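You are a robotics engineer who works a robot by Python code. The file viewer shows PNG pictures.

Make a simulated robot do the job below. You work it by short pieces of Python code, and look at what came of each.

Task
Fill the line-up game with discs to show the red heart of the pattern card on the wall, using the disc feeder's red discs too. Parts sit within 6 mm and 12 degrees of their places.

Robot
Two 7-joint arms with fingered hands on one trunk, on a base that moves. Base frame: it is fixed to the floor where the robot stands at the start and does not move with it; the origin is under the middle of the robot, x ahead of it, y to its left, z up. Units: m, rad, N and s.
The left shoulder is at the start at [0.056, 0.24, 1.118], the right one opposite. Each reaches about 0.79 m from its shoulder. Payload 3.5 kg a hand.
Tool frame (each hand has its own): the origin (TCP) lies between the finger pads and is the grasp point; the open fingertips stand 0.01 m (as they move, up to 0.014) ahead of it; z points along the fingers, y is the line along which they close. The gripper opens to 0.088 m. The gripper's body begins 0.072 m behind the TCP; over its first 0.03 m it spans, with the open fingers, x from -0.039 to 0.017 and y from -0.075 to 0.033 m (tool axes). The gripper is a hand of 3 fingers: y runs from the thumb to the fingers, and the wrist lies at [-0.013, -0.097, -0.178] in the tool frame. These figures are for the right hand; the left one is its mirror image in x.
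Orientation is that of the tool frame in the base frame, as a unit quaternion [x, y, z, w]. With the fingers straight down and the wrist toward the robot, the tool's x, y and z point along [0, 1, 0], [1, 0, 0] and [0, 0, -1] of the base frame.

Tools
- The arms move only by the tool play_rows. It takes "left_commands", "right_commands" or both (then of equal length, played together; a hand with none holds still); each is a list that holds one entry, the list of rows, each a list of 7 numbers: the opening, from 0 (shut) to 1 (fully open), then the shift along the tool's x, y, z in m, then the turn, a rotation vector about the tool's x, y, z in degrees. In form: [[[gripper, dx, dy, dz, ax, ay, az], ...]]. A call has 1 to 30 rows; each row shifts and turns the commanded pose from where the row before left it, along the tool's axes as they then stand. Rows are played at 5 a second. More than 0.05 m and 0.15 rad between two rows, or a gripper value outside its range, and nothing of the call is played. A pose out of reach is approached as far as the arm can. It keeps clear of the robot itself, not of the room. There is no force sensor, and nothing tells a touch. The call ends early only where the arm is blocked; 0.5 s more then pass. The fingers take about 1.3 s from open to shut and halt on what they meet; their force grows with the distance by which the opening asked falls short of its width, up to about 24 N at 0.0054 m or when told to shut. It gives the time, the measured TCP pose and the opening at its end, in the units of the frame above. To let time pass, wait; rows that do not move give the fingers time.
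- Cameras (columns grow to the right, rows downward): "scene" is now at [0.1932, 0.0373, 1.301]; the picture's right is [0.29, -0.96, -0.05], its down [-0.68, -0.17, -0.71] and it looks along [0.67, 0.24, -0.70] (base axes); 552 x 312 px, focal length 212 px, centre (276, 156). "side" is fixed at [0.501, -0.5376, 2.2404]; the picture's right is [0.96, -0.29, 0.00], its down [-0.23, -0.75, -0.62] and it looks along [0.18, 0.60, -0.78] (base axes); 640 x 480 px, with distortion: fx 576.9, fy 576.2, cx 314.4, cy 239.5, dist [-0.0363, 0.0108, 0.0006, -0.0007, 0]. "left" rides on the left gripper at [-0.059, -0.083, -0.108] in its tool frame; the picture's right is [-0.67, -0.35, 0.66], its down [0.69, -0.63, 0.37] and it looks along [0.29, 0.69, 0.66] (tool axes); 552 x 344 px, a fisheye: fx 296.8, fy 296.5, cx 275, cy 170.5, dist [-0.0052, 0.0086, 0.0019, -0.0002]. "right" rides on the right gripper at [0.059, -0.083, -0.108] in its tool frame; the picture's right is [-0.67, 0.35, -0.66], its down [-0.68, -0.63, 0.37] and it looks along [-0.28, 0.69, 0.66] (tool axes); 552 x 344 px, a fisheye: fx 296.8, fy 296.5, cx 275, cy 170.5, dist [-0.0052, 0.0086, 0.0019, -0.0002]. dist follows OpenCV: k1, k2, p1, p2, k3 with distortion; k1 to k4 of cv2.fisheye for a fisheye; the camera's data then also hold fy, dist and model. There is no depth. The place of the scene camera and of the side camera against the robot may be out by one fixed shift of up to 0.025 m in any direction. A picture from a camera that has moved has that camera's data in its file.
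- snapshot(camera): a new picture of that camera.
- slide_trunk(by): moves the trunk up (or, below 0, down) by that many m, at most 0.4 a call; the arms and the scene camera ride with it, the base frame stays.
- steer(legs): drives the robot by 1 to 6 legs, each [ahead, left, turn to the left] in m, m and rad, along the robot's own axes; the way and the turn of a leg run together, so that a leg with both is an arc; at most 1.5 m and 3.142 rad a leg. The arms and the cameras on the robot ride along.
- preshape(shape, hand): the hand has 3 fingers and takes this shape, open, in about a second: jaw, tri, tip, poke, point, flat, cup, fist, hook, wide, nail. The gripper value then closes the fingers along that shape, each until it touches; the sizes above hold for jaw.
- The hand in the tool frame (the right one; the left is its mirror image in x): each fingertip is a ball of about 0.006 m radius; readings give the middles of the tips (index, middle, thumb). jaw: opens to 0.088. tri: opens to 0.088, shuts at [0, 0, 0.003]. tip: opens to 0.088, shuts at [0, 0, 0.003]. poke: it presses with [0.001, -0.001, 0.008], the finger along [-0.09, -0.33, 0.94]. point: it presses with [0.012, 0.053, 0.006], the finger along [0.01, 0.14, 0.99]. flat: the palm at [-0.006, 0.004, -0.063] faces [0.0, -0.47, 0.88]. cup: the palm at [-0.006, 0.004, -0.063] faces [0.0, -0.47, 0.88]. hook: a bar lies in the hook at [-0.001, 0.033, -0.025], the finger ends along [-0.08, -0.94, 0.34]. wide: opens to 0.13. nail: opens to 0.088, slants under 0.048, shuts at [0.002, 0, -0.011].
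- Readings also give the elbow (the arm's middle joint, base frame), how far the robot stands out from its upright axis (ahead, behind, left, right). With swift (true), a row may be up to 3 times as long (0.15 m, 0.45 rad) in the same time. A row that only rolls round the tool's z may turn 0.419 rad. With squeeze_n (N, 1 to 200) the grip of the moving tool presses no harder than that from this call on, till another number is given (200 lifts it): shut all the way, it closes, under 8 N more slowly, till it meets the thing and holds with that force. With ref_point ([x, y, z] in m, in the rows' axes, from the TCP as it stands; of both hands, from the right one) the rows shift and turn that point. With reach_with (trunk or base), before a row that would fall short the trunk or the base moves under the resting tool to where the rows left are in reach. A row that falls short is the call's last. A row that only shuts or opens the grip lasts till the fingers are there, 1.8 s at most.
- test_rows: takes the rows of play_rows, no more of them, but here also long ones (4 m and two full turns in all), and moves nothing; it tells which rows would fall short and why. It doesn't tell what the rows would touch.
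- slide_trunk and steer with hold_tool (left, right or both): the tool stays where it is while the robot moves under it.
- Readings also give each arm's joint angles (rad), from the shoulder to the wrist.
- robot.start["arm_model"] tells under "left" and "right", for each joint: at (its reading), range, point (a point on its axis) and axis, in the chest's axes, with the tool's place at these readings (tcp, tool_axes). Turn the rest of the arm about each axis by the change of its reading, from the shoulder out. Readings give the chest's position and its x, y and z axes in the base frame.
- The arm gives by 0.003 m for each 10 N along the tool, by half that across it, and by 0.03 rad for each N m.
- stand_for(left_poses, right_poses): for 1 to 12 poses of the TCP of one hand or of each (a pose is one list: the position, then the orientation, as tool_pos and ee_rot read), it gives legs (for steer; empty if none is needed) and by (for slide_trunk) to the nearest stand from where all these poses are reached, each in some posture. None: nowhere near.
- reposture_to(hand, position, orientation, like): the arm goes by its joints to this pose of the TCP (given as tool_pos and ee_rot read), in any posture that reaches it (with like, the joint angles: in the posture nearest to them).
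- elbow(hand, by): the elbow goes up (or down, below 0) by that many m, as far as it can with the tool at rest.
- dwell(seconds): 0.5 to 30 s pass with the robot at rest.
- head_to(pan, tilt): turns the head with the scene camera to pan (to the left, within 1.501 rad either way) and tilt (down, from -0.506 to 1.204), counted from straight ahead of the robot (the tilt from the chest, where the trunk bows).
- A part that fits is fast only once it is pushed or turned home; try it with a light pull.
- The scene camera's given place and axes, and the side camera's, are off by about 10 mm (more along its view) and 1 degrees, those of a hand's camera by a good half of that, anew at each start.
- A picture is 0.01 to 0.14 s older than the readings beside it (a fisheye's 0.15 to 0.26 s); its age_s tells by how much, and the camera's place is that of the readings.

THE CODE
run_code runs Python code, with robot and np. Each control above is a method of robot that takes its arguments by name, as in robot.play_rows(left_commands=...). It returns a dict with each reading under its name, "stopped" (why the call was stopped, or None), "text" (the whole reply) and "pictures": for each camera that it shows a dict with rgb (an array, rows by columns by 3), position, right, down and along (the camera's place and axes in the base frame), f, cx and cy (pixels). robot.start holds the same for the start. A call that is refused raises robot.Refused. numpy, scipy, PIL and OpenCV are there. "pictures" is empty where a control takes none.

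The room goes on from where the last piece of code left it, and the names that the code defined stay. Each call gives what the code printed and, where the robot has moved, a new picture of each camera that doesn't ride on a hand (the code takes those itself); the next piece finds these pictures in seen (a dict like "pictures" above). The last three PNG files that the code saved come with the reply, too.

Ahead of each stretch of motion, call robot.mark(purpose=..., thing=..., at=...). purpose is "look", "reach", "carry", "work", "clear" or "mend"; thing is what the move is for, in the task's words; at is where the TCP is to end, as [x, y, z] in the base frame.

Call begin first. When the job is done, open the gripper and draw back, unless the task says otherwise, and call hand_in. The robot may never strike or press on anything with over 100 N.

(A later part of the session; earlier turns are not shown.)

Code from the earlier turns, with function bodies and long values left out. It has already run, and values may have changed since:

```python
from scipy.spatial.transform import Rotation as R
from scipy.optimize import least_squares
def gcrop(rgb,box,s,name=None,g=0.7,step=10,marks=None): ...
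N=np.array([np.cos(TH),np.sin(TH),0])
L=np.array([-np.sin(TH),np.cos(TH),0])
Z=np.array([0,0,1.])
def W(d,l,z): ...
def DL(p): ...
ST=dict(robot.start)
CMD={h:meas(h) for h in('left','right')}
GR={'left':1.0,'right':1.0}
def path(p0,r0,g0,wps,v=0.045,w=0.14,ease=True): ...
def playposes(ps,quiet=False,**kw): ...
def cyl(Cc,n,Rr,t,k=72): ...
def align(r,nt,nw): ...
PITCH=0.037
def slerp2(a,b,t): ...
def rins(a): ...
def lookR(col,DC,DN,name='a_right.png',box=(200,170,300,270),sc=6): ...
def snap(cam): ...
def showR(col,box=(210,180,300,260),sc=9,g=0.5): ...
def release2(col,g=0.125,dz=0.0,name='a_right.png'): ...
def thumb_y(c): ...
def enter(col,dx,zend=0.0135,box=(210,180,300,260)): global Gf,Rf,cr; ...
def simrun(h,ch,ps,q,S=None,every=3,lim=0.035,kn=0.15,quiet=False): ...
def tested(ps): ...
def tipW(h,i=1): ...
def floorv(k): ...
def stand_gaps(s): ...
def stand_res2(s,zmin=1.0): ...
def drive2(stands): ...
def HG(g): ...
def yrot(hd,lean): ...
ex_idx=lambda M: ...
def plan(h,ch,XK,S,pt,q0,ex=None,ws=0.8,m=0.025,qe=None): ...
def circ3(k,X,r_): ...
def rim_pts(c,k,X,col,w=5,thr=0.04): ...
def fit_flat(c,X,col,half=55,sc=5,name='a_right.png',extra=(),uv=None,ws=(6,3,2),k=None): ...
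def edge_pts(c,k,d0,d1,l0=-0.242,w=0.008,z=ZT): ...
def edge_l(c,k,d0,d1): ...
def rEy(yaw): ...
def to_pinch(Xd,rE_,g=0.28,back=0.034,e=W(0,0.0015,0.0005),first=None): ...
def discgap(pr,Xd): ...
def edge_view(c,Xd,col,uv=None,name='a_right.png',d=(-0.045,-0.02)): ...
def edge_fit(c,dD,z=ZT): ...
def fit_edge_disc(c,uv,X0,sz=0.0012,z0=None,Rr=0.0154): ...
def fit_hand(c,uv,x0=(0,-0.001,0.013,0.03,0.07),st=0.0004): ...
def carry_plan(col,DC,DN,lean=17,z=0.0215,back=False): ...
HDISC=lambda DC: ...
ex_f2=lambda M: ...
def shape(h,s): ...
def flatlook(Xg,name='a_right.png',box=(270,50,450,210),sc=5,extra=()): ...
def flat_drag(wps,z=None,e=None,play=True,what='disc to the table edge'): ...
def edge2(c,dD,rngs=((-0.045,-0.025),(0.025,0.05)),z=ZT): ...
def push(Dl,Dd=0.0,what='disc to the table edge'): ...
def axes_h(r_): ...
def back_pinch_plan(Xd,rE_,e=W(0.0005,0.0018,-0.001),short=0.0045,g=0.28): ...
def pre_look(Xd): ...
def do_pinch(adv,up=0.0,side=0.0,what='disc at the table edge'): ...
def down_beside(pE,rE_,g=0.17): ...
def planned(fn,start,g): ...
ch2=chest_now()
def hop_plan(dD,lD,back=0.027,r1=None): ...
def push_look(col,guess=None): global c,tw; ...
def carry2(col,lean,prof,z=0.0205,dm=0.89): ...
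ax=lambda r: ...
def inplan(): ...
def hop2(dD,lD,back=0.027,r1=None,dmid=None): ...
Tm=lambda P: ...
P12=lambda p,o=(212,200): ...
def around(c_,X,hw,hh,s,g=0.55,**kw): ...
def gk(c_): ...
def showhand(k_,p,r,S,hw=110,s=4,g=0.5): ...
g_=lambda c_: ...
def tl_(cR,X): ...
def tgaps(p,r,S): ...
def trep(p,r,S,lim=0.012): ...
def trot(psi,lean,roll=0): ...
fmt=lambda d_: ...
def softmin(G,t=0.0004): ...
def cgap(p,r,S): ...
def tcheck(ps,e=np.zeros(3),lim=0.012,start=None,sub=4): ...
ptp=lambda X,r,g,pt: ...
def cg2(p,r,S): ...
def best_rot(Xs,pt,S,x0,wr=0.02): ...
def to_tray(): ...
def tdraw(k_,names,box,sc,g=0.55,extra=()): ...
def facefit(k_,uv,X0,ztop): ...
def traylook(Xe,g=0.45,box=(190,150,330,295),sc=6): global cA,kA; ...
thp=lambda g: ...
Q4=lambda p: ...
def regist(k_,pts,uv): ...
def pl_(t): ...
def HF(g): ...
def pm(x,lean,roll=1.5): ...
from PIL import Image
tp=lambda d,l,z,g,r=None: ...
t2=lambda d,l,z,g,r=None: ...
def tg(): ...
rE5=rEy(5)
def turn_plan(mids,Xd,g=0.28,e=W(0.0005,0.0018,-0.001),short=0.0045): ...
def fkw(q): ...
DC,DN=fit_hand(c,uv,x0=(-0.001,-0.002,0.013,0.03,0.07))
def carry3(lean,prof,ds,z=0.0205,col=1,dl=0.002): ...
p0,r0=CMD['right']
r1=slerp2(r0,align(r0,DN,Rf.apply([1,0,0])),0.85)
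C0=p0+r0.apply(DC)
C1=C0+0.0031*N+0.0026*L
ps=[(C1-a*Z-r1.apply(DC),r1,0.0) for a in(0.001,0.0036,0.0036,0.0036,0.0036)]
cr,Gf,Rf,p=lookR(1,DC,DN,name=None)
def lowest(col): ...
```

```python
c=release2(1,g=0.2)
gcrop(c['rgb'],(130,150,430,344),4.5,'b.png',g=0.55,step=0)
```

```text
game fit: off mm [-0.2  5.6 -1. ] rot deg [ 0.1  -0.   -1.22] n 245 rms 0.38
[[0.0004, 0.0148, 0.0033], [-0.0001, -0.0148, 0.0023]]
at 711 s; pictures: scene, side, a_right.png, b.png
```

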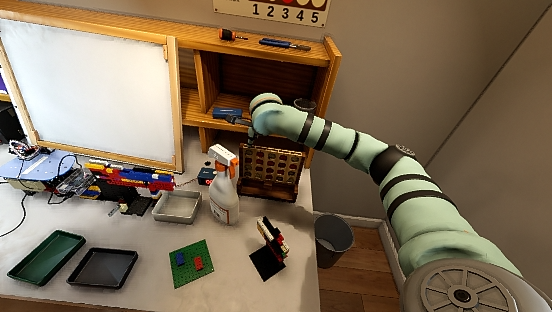

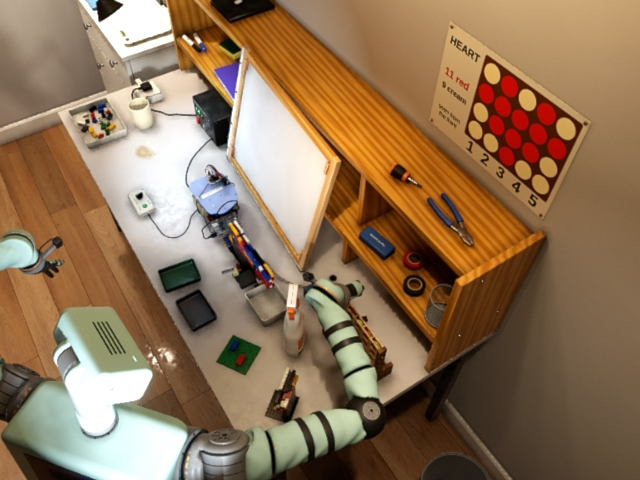

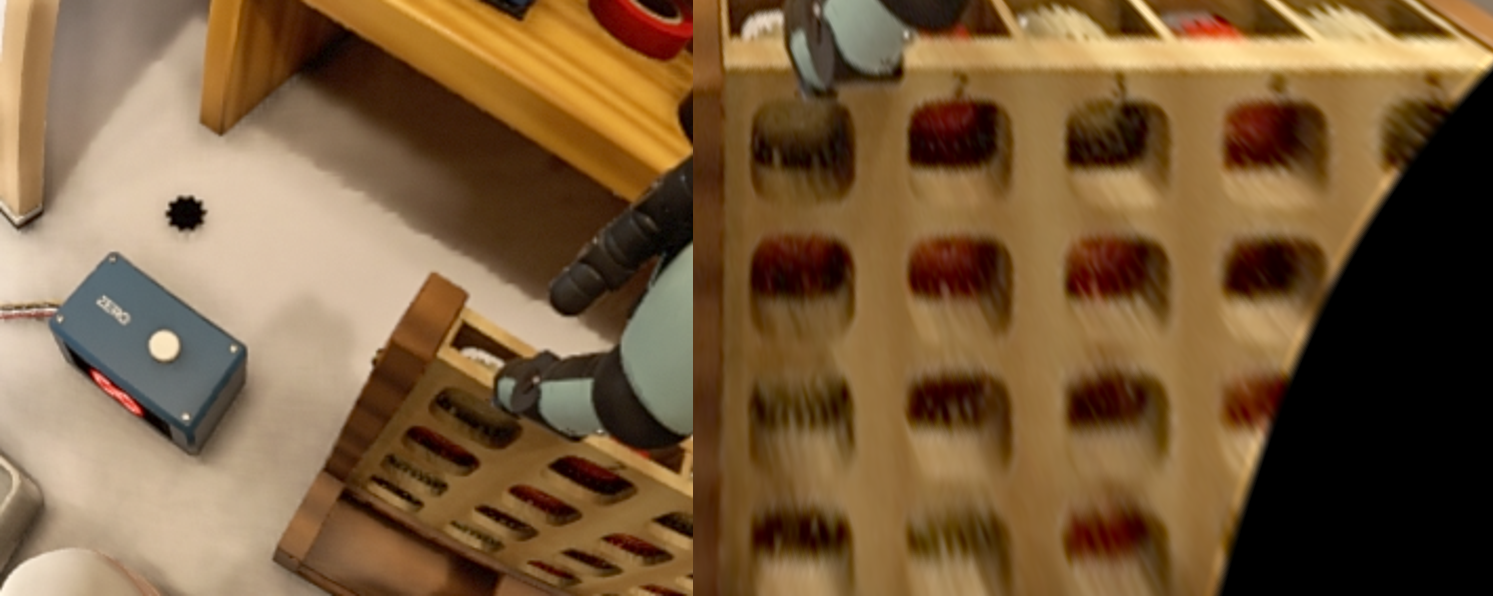

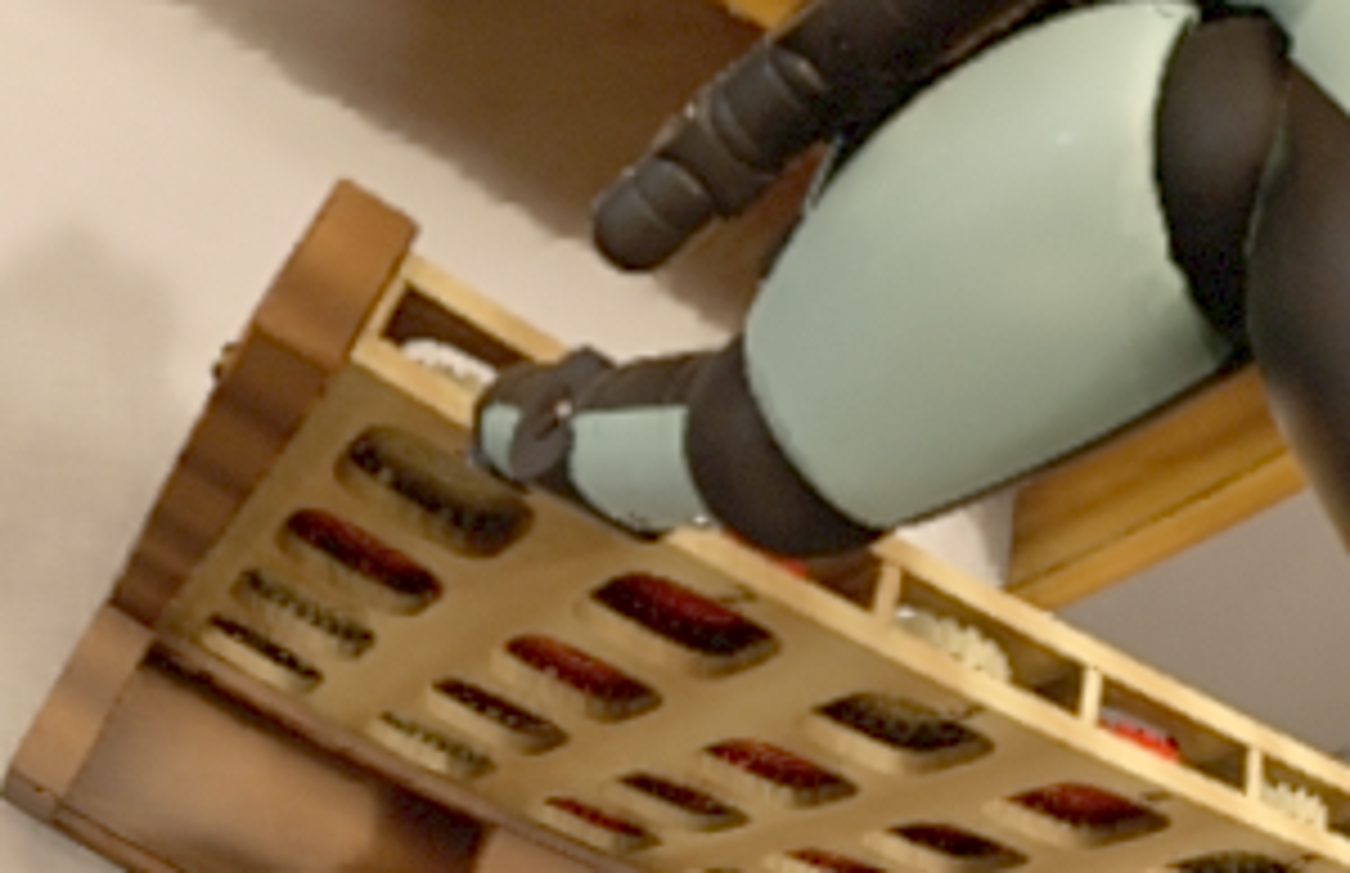

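```python
p0,r0=CMD['right']; q1=np.array(ST['right_joint angles'])
for Pe,lean,pit in[((0.77,-0.25,0.97),35,20),((0.76,-0.27,0.94),45,25),((0.78,-0.30,0.95),55,15)]:
    rF=R.from_rotvec(-np.radians(pit)*L)*rins(lean)
    w=[(p0+0.028*Z-0.004*L,r0,0.45,0.025),(W(0.845,-0.09,0.99),slerp2(r0,rF,0.3),0.9),(W(0.805,-0.2,0.985),slerp2(r0,rF,0.7),1.0),(W(*Pe),rF,1.0)]
    pw=path(p0,r0,GR['right'],w); print(Pe,len(pw)); Q=np.array(simrun('right',ch2,pw,q1,HG(1.0),quiet=True,kn=0.04)); print('  end',Q[-1].round(2),'max step',np.abs(np.diff(Q,axis=0)).max().round(2))
    cp=W(*Pe)+rF.apply([0.059,-0.083,-0.108]); al=rF.apply([-0.28,0.69,0.66]); dv=W(0.85,-0.08,0.857)-cp; print('  cam',DL(cp).round(2),'to game',DL(dv/np.linalg.norm(dv)).round(2),'off axis',np.degrees(np.arccos(dv@al/np.linalg.norm(dv))).round(0))
```

```text
(0.77, -0.25, 0.97) 8
least room {}
  end [ 1.34  2.31 -1.85  2.39 -0.31 -0.56  2.98] max step 0.76
  cam [ 0.65 -0.26  1.06] to game [ 0.59  0.55 -0.59] off axis 31.0
(0.76, -0.27, 0.94) 9
least room {}
  end [ 2.13  2.55 -2.55  2.24 -0.91 -0.24  2.98] max step 0.83
  cam [ 0.63 -0.3   1.01] to game [ 0.62  0.65 -0.45] off axis 29.0
(0.78, -0.3, 0.95) 9
least room {}
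  end [ 2.24  2.55 -2.49  2.03 -0.55  0.23  2.61] max step 0.9
  cam [ 0.67 -0.35  1.04] to game [ 0.48  0.74 -0.48] off axis 30.0
at 711 s; pictures: none, as the robot has not moved
```

```python
def cost(q):
    a,b=fkw(q); cp=a+b.apply([0.059,-0.083,-0.108]); al=b.apply([-0.28,0.69,0.66]); dv=W(0.85,-0.08,0.857)-cp; u=dv/np.linalg.norm(dv); D=DL(a)
    return np.r_[(q-[0.3,0.95,-0.3,1.8,1.4,-1.3,2.0])*0.6,(D-[0.74,-0.30,0.94])*[8,8,10],max(0,np.arccos(u@al)-0.4)*4,max(0,0.68-u@N)*5]
so=least_squares(cost,[0.3,0.95,-0.3,1.8,1.4,-1.3,2.0]); qF=so.x; pF,rF=fkw(qF); print(qF.round(2),DL(pF).round(3),[DL(rF.apply(x)).round(2).tolist() for x in np.eye(3)],so.fun[-2:])
cp=pF+rF.apply([0.059,-0.083,-0.108]); print('cam',DL(cp).round(2))
for t in np.linspace(0,1,6): print(DL(fkw(q1+(qF-q1)*t)[0]).round(3))
w=[(p0+0.028*Z-0.004*L,r0,0.45,0.025),(W(0.858,-0.09,0.985),slerp2(r0,rF,0.25),0.9),(W(0.83,-0.21,0.975),slerp2(r0,rF,0.62),1.0),(pF,rF,1.0)]
pw=path(p0,r0,GR['right'],w); print(len(pw)); Q=np.array(simrun('right',ch2,pw,q1,HG(1.0),every=2,kn=0.04)); print('max step',np.abs(np.diff(Q,axis=0)).max().round(2))
```

```text
[ 0.18  1.76 -0.18  2.43  1.3  -1.68  1.4 ] [ 0.734 -0.228  0.932] [[-0.56, 0.65, -0.52], [0.79, 0.61, -0.08], [0.26, -0.46, -0.85]] [0.1965 0.    ]
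cam [ 0.61 -0.19  1.  ]
[ 0.861 -0.01   0.949]
[ 0.85  -0.07   0.936]
[ 0.831 -0.123  0.931]
[ 0.804 -0.167  0.93 ]
[ 0.772 -0.202  0.931]
[ 0.734 -0.228  0.932]
10
0 tcp [ 0.863 -0.01   0.967] q [ 1.07  1.14 -0.68  1.7   1.27 -1.75  2.06] elbow [ 0.68 -0.33  1.08] 
2 tcp [ 0.859 -0.071  0.984] q [ 1.01  1.32 -0.64  1.81  1.39 -1.73  1.84] elbow [ 0.67 -0.38  1.11] 
4 tcp [ 0.849 -0.154  0.983] q [ 0.82  1.59 -0.57  1.95  1.44 -1.56  1.57] elbow [ 0.64 -0.44  1.15] 
6 tcp [ 0.826 -0.212  0.974] q [ 0.64  1.83 -0.55  2.08  1.41 -1.35  1.36] elbow [ 0.6  -0.48  1.2 ] 
8 tcp [ 0.772 -0.226  0.949] q [ 0.57  1.9  -0.58  2.31  1.3  -1.42  1.37] elbow [ 0.59 -0.48  1.21] 
9 tcp [ 0.734 -0.228  0.932] q [ 0.55  1.86 -0.6   2.45  1.26 -1.57  1.44] elbow [ 0.6  -0.48  1.2 ] 
least room {'grid': (25, 0, 8)}
max step 0.16
at 711 s; pictures: none, as the robot has not moved
```

```python
def cost(q):
    a,b=fkw(q); cp=a+b.apply([0.059,-0.083,-0.108]); al=b.apply([-0.28,0.69,0.66]); dv=W(0.85,-0.08,0.857)-cp; u=dv/np.linalg.norm(dv); D=DL(a)
    return np.r_[(q-[0.0,1.1,-0.1,1.9,1.6,-1.1,2.0])*[.6,1.2,.6,1,.6,.6,.6],(D-[0.74,-0.33,0.89])*[20,20,15],max(0,np.arccos(u@al)-0.45)*4,max(0,0.6-u@N)*5]
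so=least_squares(cost,[0.0,1.1,-0.1,1.9,1.6,-1.1,2.0]); qF=so.x; pF,rF=fkw(qF); print(qF.round(2),DL(pF).round(3),[DL(rF.apply(x)).round(2).tolist() for x in np.eye(3)],so.fun[-2:])
cp=pF+rF.apply([0.059,-0.083,-0.108]); print('cam',DL(cp).round(2))
w=[(p0+0.028*Z-0.004*L,r0,0.45,0.025),(W(0.862,-0.09,0.985),slerp2(r0,rF,0.15),0.9),(W(0.858,-0.215,0.978),slerp2(r0,rF,0.45),1.0),(W(0.815,-0.30,0.925),slerp2(r0,rF,0.78),1.0),(pF,rF,1.0)]
pw=path(p0,r0,GR['right'],w); print(len(pw)); Q=np.array(simrun('right',ch2,pw,q1,HG(1.0),every=2,kn=0.04)); print('max step',np.abs(np.diff(Q,axis=0)).max().round(2))
```

```text
[-0.61  0.92  0.75  2.12  1.66 -1.03  0.77] [ 0.735 -0.313  0.897] [[-0.22, 0.83, 0.51], [0.97, 0.23, 0.05], [-0.08, 0.51, -0.86]] [0.3696 0.236 ]
cam [ 0.65 -0.34  1.02]
11
0 tcp [ 0.863 -0.01   0.968] q [ 1.07  1.14 -0.68  1.7   1.27 -1.75  2.06] elbow [ 0.68 -0.33  1.08] 
2 tcp [ 0.862 -0.079  0.985] q [ 0.89  1.39 -0.55  1.84  1.36 -1.56  1.95] elbow [ 0.66 -0.41  1.1 ] 
4 tcp [ 0.86  -0.165  0.982] q [ 0.45  1.77 -0.35  1.91  1.41 -1.02  1.71] elbow [ 0.6  -0.48  1.18] 
6 tcp [ 0.851 -0.246  0.967] q [ 0.19  2.22 -0.63  1.91  1.59 -0.15  1.29] elbow [ 0.56 -0.46  1.29] 
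8 tcp [ 0.812 -0.301  0.923] q [ 0.23  2.25 -0.97  1.96  1.3   0.28  1.25] elbow [ 0.55 -0.47  1.29] 
10 tcp [ 0.735 -0.313  0.897] q [ 0.35  2.29 -1.28  2.16  1.4   0.54  0.84] elbow [ 0.54 -0.48  1.3 ] 
least room {}
max step 0.51
at 711 s; pictures: none, as the robot has not moved
```

```python
S_=lambda t:slerp2(r0,rE5,t)
w=[(p0+0.028*Z-0.004*L,r0,0.45,0.025),(W(0.868,-0.08,0.985),S_(0.12),0.9),(W(0.875,-0.2,0.98),S_(0.45),1.0),(W(0.85,-0.29,0.915),S_(0.7),1.0),(W(0.78,-0.35,0.85),S_(0.85),1.0)]
pw=path(p0,r0,GR['right'],w); print(len(pw)); Q=np.array(simrun('right',ch2,pw,q1,HG(1.0),every=2,kn=0.04)); ms=np.abs(np.diff(Q,axis=0)).max(); print('max step',ms.round(2))
if ms<0.3 and Q[:,1].max()<1.75 and tested({'right':pw}):
    robot.mark(purpose='clear',thing='line-up game',at=[float(x) for x in pw[-1][0]])
    playposes({'right':pw})
    cs=snap('scene'); gcrop(cs['rgb'],(228,132,322,210),13,'a.png',g=0.55,step=0)
    cd=snap('side'); gcrop(cd['rgb'],(290,250,450,420),6,'b.png',g=0.65,step=0)
```

```text
14
0 tcp [ 0.863 -0.01   0.968] q [ 1.07  1.14 -0.68  1.7   1.27 -1.75  2.06] elbow [ 0.68 -0.33  1.08] 
2 tcp [ 0.868 -0.08   0.985] q [ 0.92  1.36 -0.54  1.75  1.5  -1.64  2.09] elbow [ 0.66 -0.4   1.1 ] 
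4 tcp [ 0.872 -0.136  0.984] q [ 0.73  1.53 -0.41  1.71  1.71 -1.46  2.07] elbow [ 0.64 -0.44  1.13] 
6 tcp [ 0.875 -0.182  0.981] q [ 0.5   1.67 -0.3   1.63  1.97 -1.28  1.99] elbow [ 0.61 -0.47  1.15] 
8 tcp [ 0.871 -0.233  0.966] q [ 0.1   1.8  -0.15  1.53  2.34 -1.07  1.79] elbow [ 0.59 -0.49  1.18] 
10 tcp [ 0.853 -0.283  0.922] q [-0.39  1.77  0.12  1.45  2.67 -0.98  1.58] elbow [ 0.57 -0.51  1.17] 
12 tcp [ 0.811 -0.33   0.874] q [-0.58  1.53  0.29  1.47  2.68 -1.05  1.61] elbow [ 0.53 -0.55  1.13] 
13 tcp [ 0.78 -0.35  0.85] q [-0.65  1.41  0.33  1.51  2.67 -1.08  1.62] elbow [ 0.5  -0.57  1.1 ] 
least room {}
max step 0.31
at 711 s; pictures: none, as the robot has not moved
```

```python
w=[(p0+0.028*Z-0.004*L,r0,0.45,0.025),(W(0.868,-0.07,0.982),S_(0.1),0.9),(W(0.888,-0.19,0.978),S_(0.5),1.0),(W(0.875,-0.27,0.905),S_(0.75),1.0),(W(0.82,-0.34,0.83),S_(0.9),1.0)]
pw=path(p0,r0,GR['right'],w); print(len(pw)); Q=np.array(simrun('right',ch2,pw,q1,HG(1.0),every=2,kn=0.04)); ms=np.abs(np.diff(Q,axis=0)).max(); print('max step',ms.round(2))
if ms<0.3 and Q[:,1].max()<1.75 and tested({'right':pw}):
    robot.mark(purpose='clear',thing='line-up game',at=[float(x) for x in pw[-1][0]])
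    playposes({'right':pw})
    cs=snap('scene'); gcrop(cs['rgb'],(228,132,322,210),13,'a.png',g=0.55,step=0)
    cd=snap('side'); gcrop(cd['rgb'],(290,250,450,420),6,'b.png',g=0.65,step=0)
```

```text
15
0 tcp [ 0.863 -0.01   0.968] q [ 1.07  1.14 -0.68  1.7   1.27 -1.75  2.06] elbow [ 0.68 -0.33  1.08] 
2 tcp [ 0.869 -0.077  0.982] q [ 0.93  1.35 -0.54  1.75  1.48 -1.64  2.09] elbow [ 0.66 -0.4   1.1 ] 
4 tcp [ 0.878 -0.123  0.981] q [ 0.78  1.48 -0.44  1.68  1.68 -1.5   2.07] elbow [ 0.64 -0.43  1.12] 
6 tcp [ 0.886 -0.16   0.98 ] q [ 0.64  1.56 -0.36  1.58  1.91 -1.39  2.04] elbow [ 0.63 -0.46  1.13] 
8 tcp [ 0.888 -0.199  0.976] q [ 0.44  1.63 -0.27  1.48  2.17 -1.29  1.97] elbow [ 0.61 -0.48  1.14] 
10 tcp [ 0.882 -0.243  0.936] q [ 0.15  1.63 -0.15  1.39  2.41 -1.19  1.86] elbow [ 0.6  -0.5   1.13] 
12 tcp [ 0.865 -0.29   0.884] q [-0.07  1.51 -0.02  1.3   2.58 -1.2   1.78] elbow [ 0.57 -0.52  1.1 ] 
14 tcp [ 0.82 -0.34  0.83] q [-0.3   1.34  0.13  1.29  2.66 -1.23  1.72] elbow [ 0.53 -0.54  1.06] 
least room {}
max step 0.15
right n 15 t 714.7 dlz [ 0.8184 -0.3422  0.8265] err mm [-1.6 -2.2 -3.5] deg [-0.05 -0.26 -0.16] open 0.0757 j [-0.27  1.24  0.24  1.27  2.54 -1.34  1.82]
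at 715 s; pictures: scene, side, a.png, b.png
```

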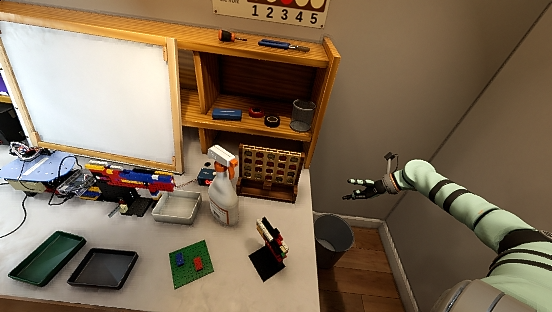

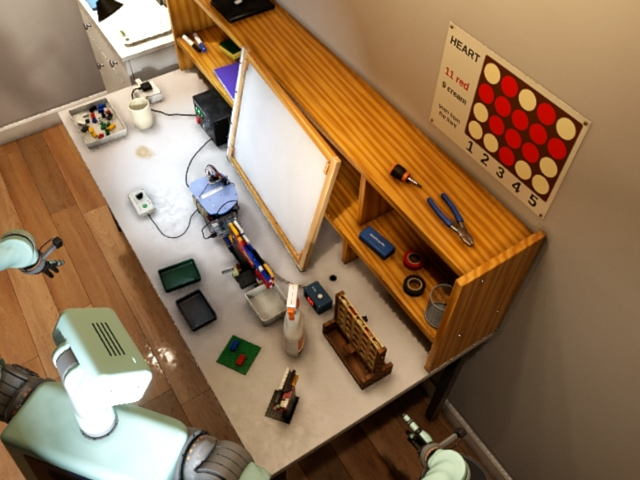

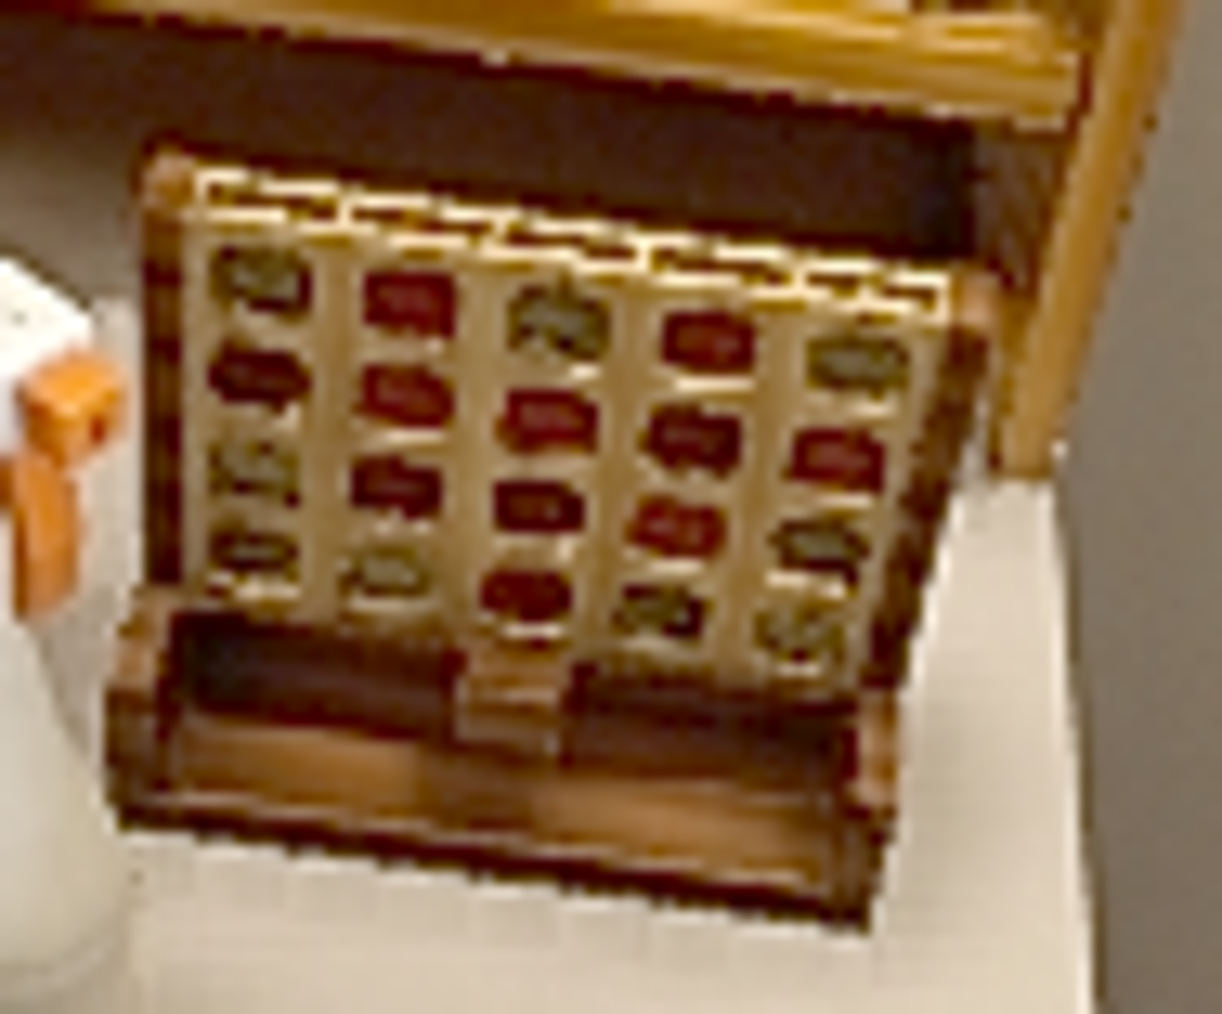

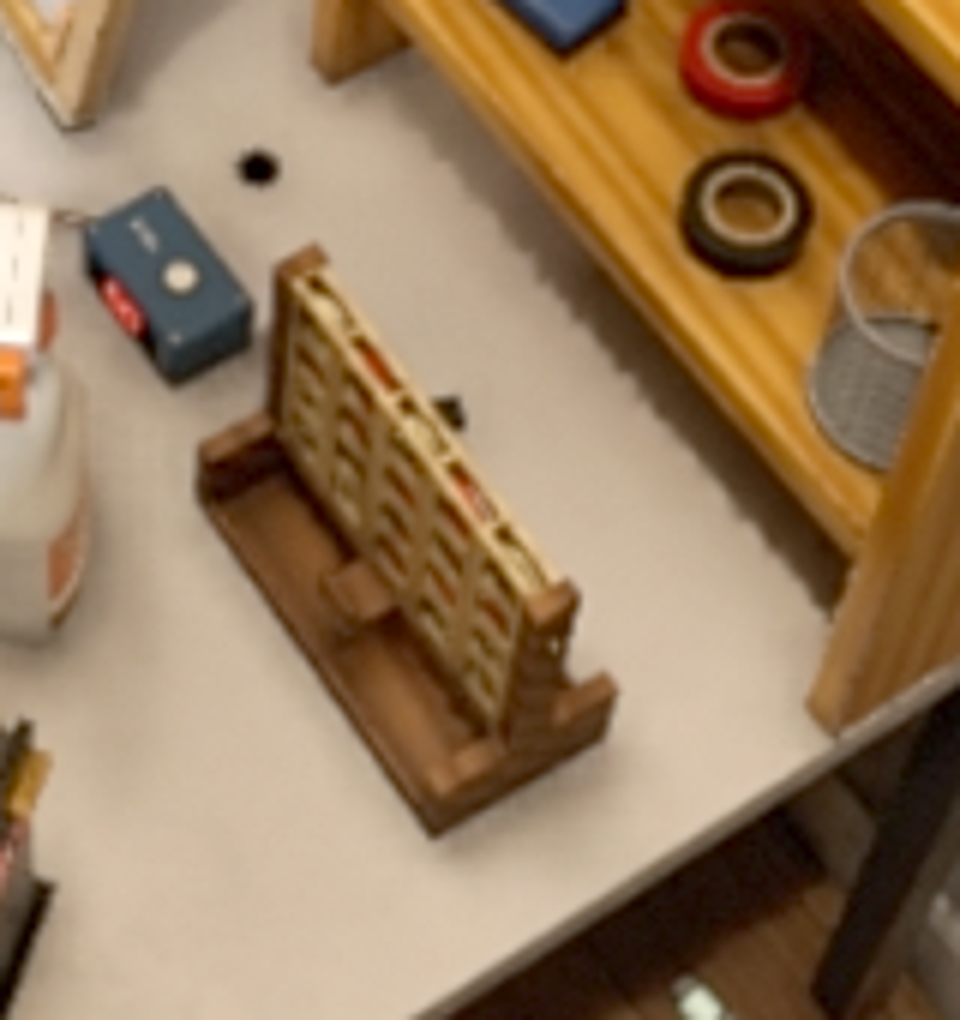

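```python
s0=robot.start['pictures']['side']['rgb']; s1=np.mean([robot.snapshot(camera='side')['pictures']['side']['rgb'] for _ in range(4)],0).astype(np.uint8)
box=(40,60,450,480)
Image.fromarray(np.hstack([gcrop(s0,box,2.3,None,g=0.8,step=0),gcrop(s1,box,2.3,None,g=0.8,step=0)])).save('a.png')
sc=np.mean([robot.snapshot(camera='scene')['pictures']['scene']['rgb'] for _ in range(8)],0).astype(np.uint8)
gcrop(sc,(232,136,316,206),12,'b.png',g=0.45,step=0)
print({k:ST[k] for k in('left_shape','left_opening','left_tool_pos','right_shape','right_opening','right_tool_pos')})
```

```text
{'left_shape': 'flat', 'left_opening': 0.0, 'left_tool_pos': [0.1236, 0.4518, 0.9762], 'right_shape': 'tip', 'right_opening': 0.0757, 'right_tool_pos': [0.8795, -0.1157, 0.8265]}
at 718 s; pictures: a.png, b.png
```

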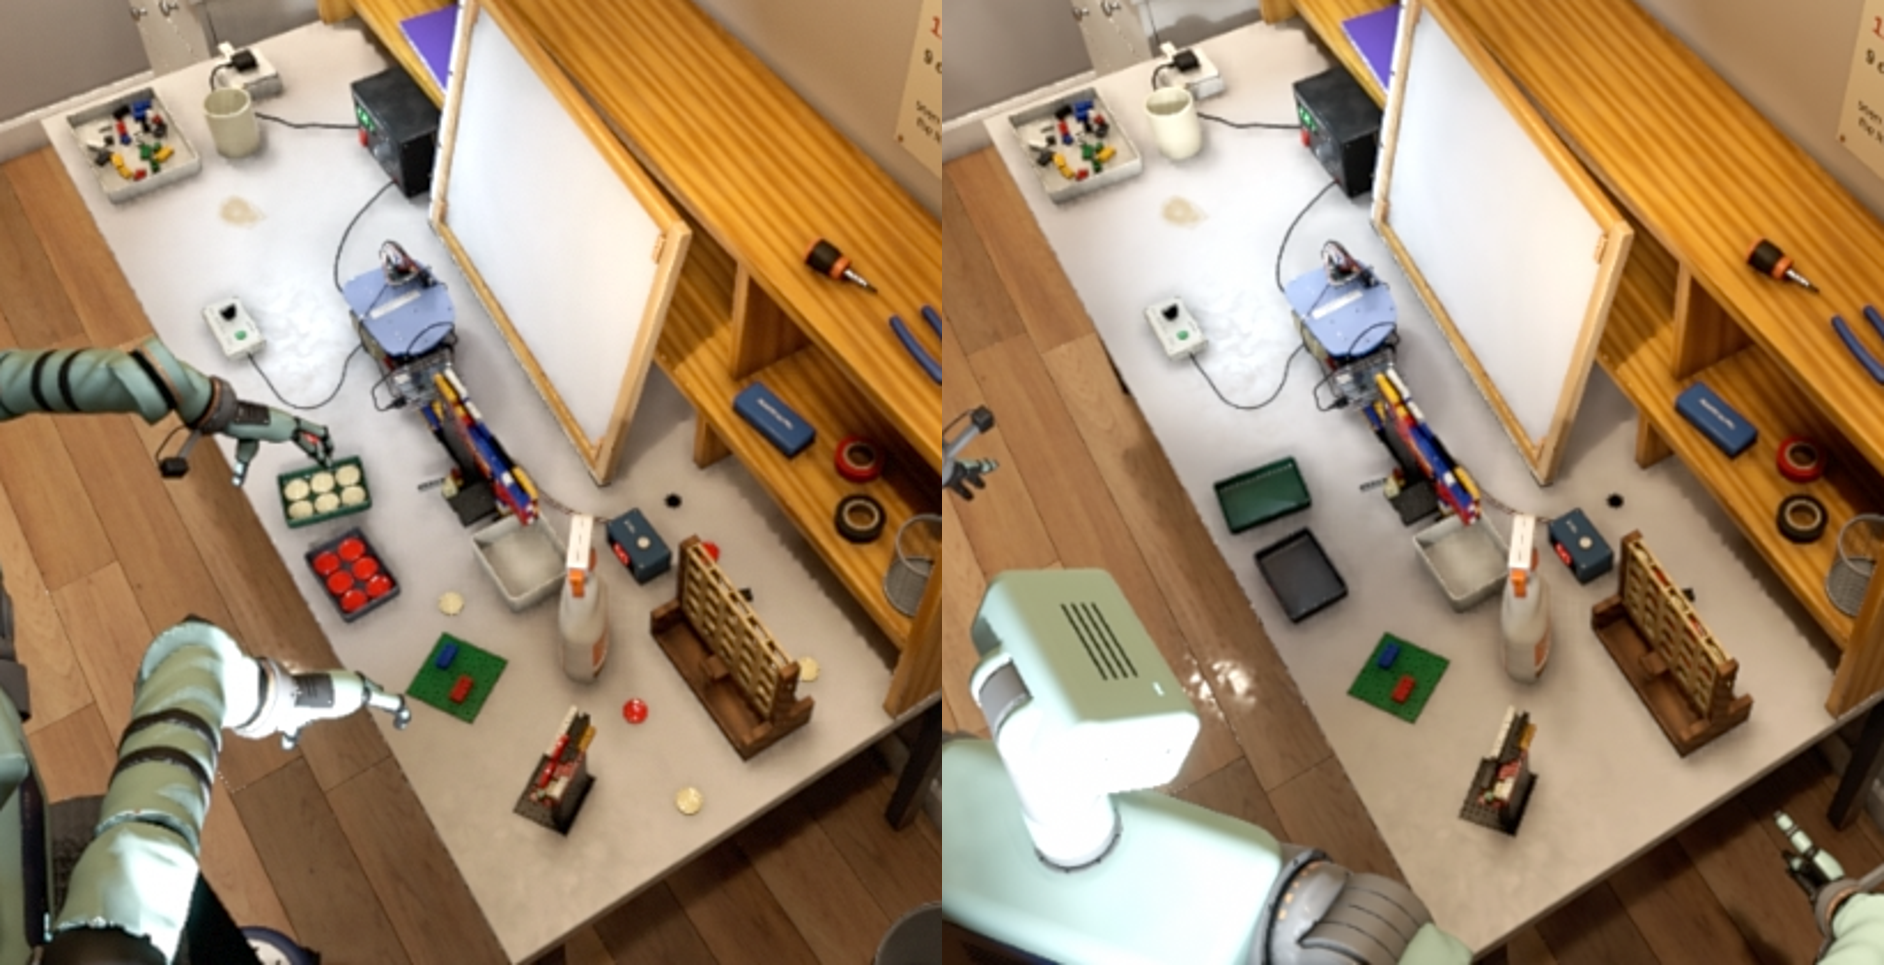

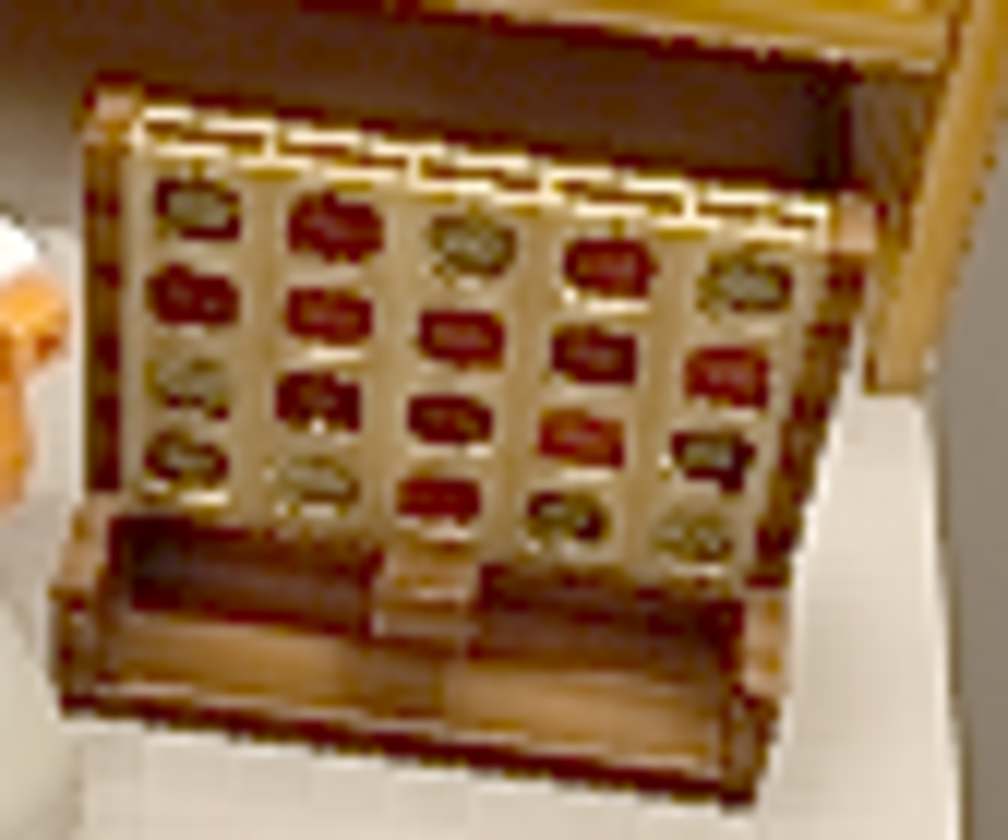

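Request:
hand_in()

```text
Handed in.
```

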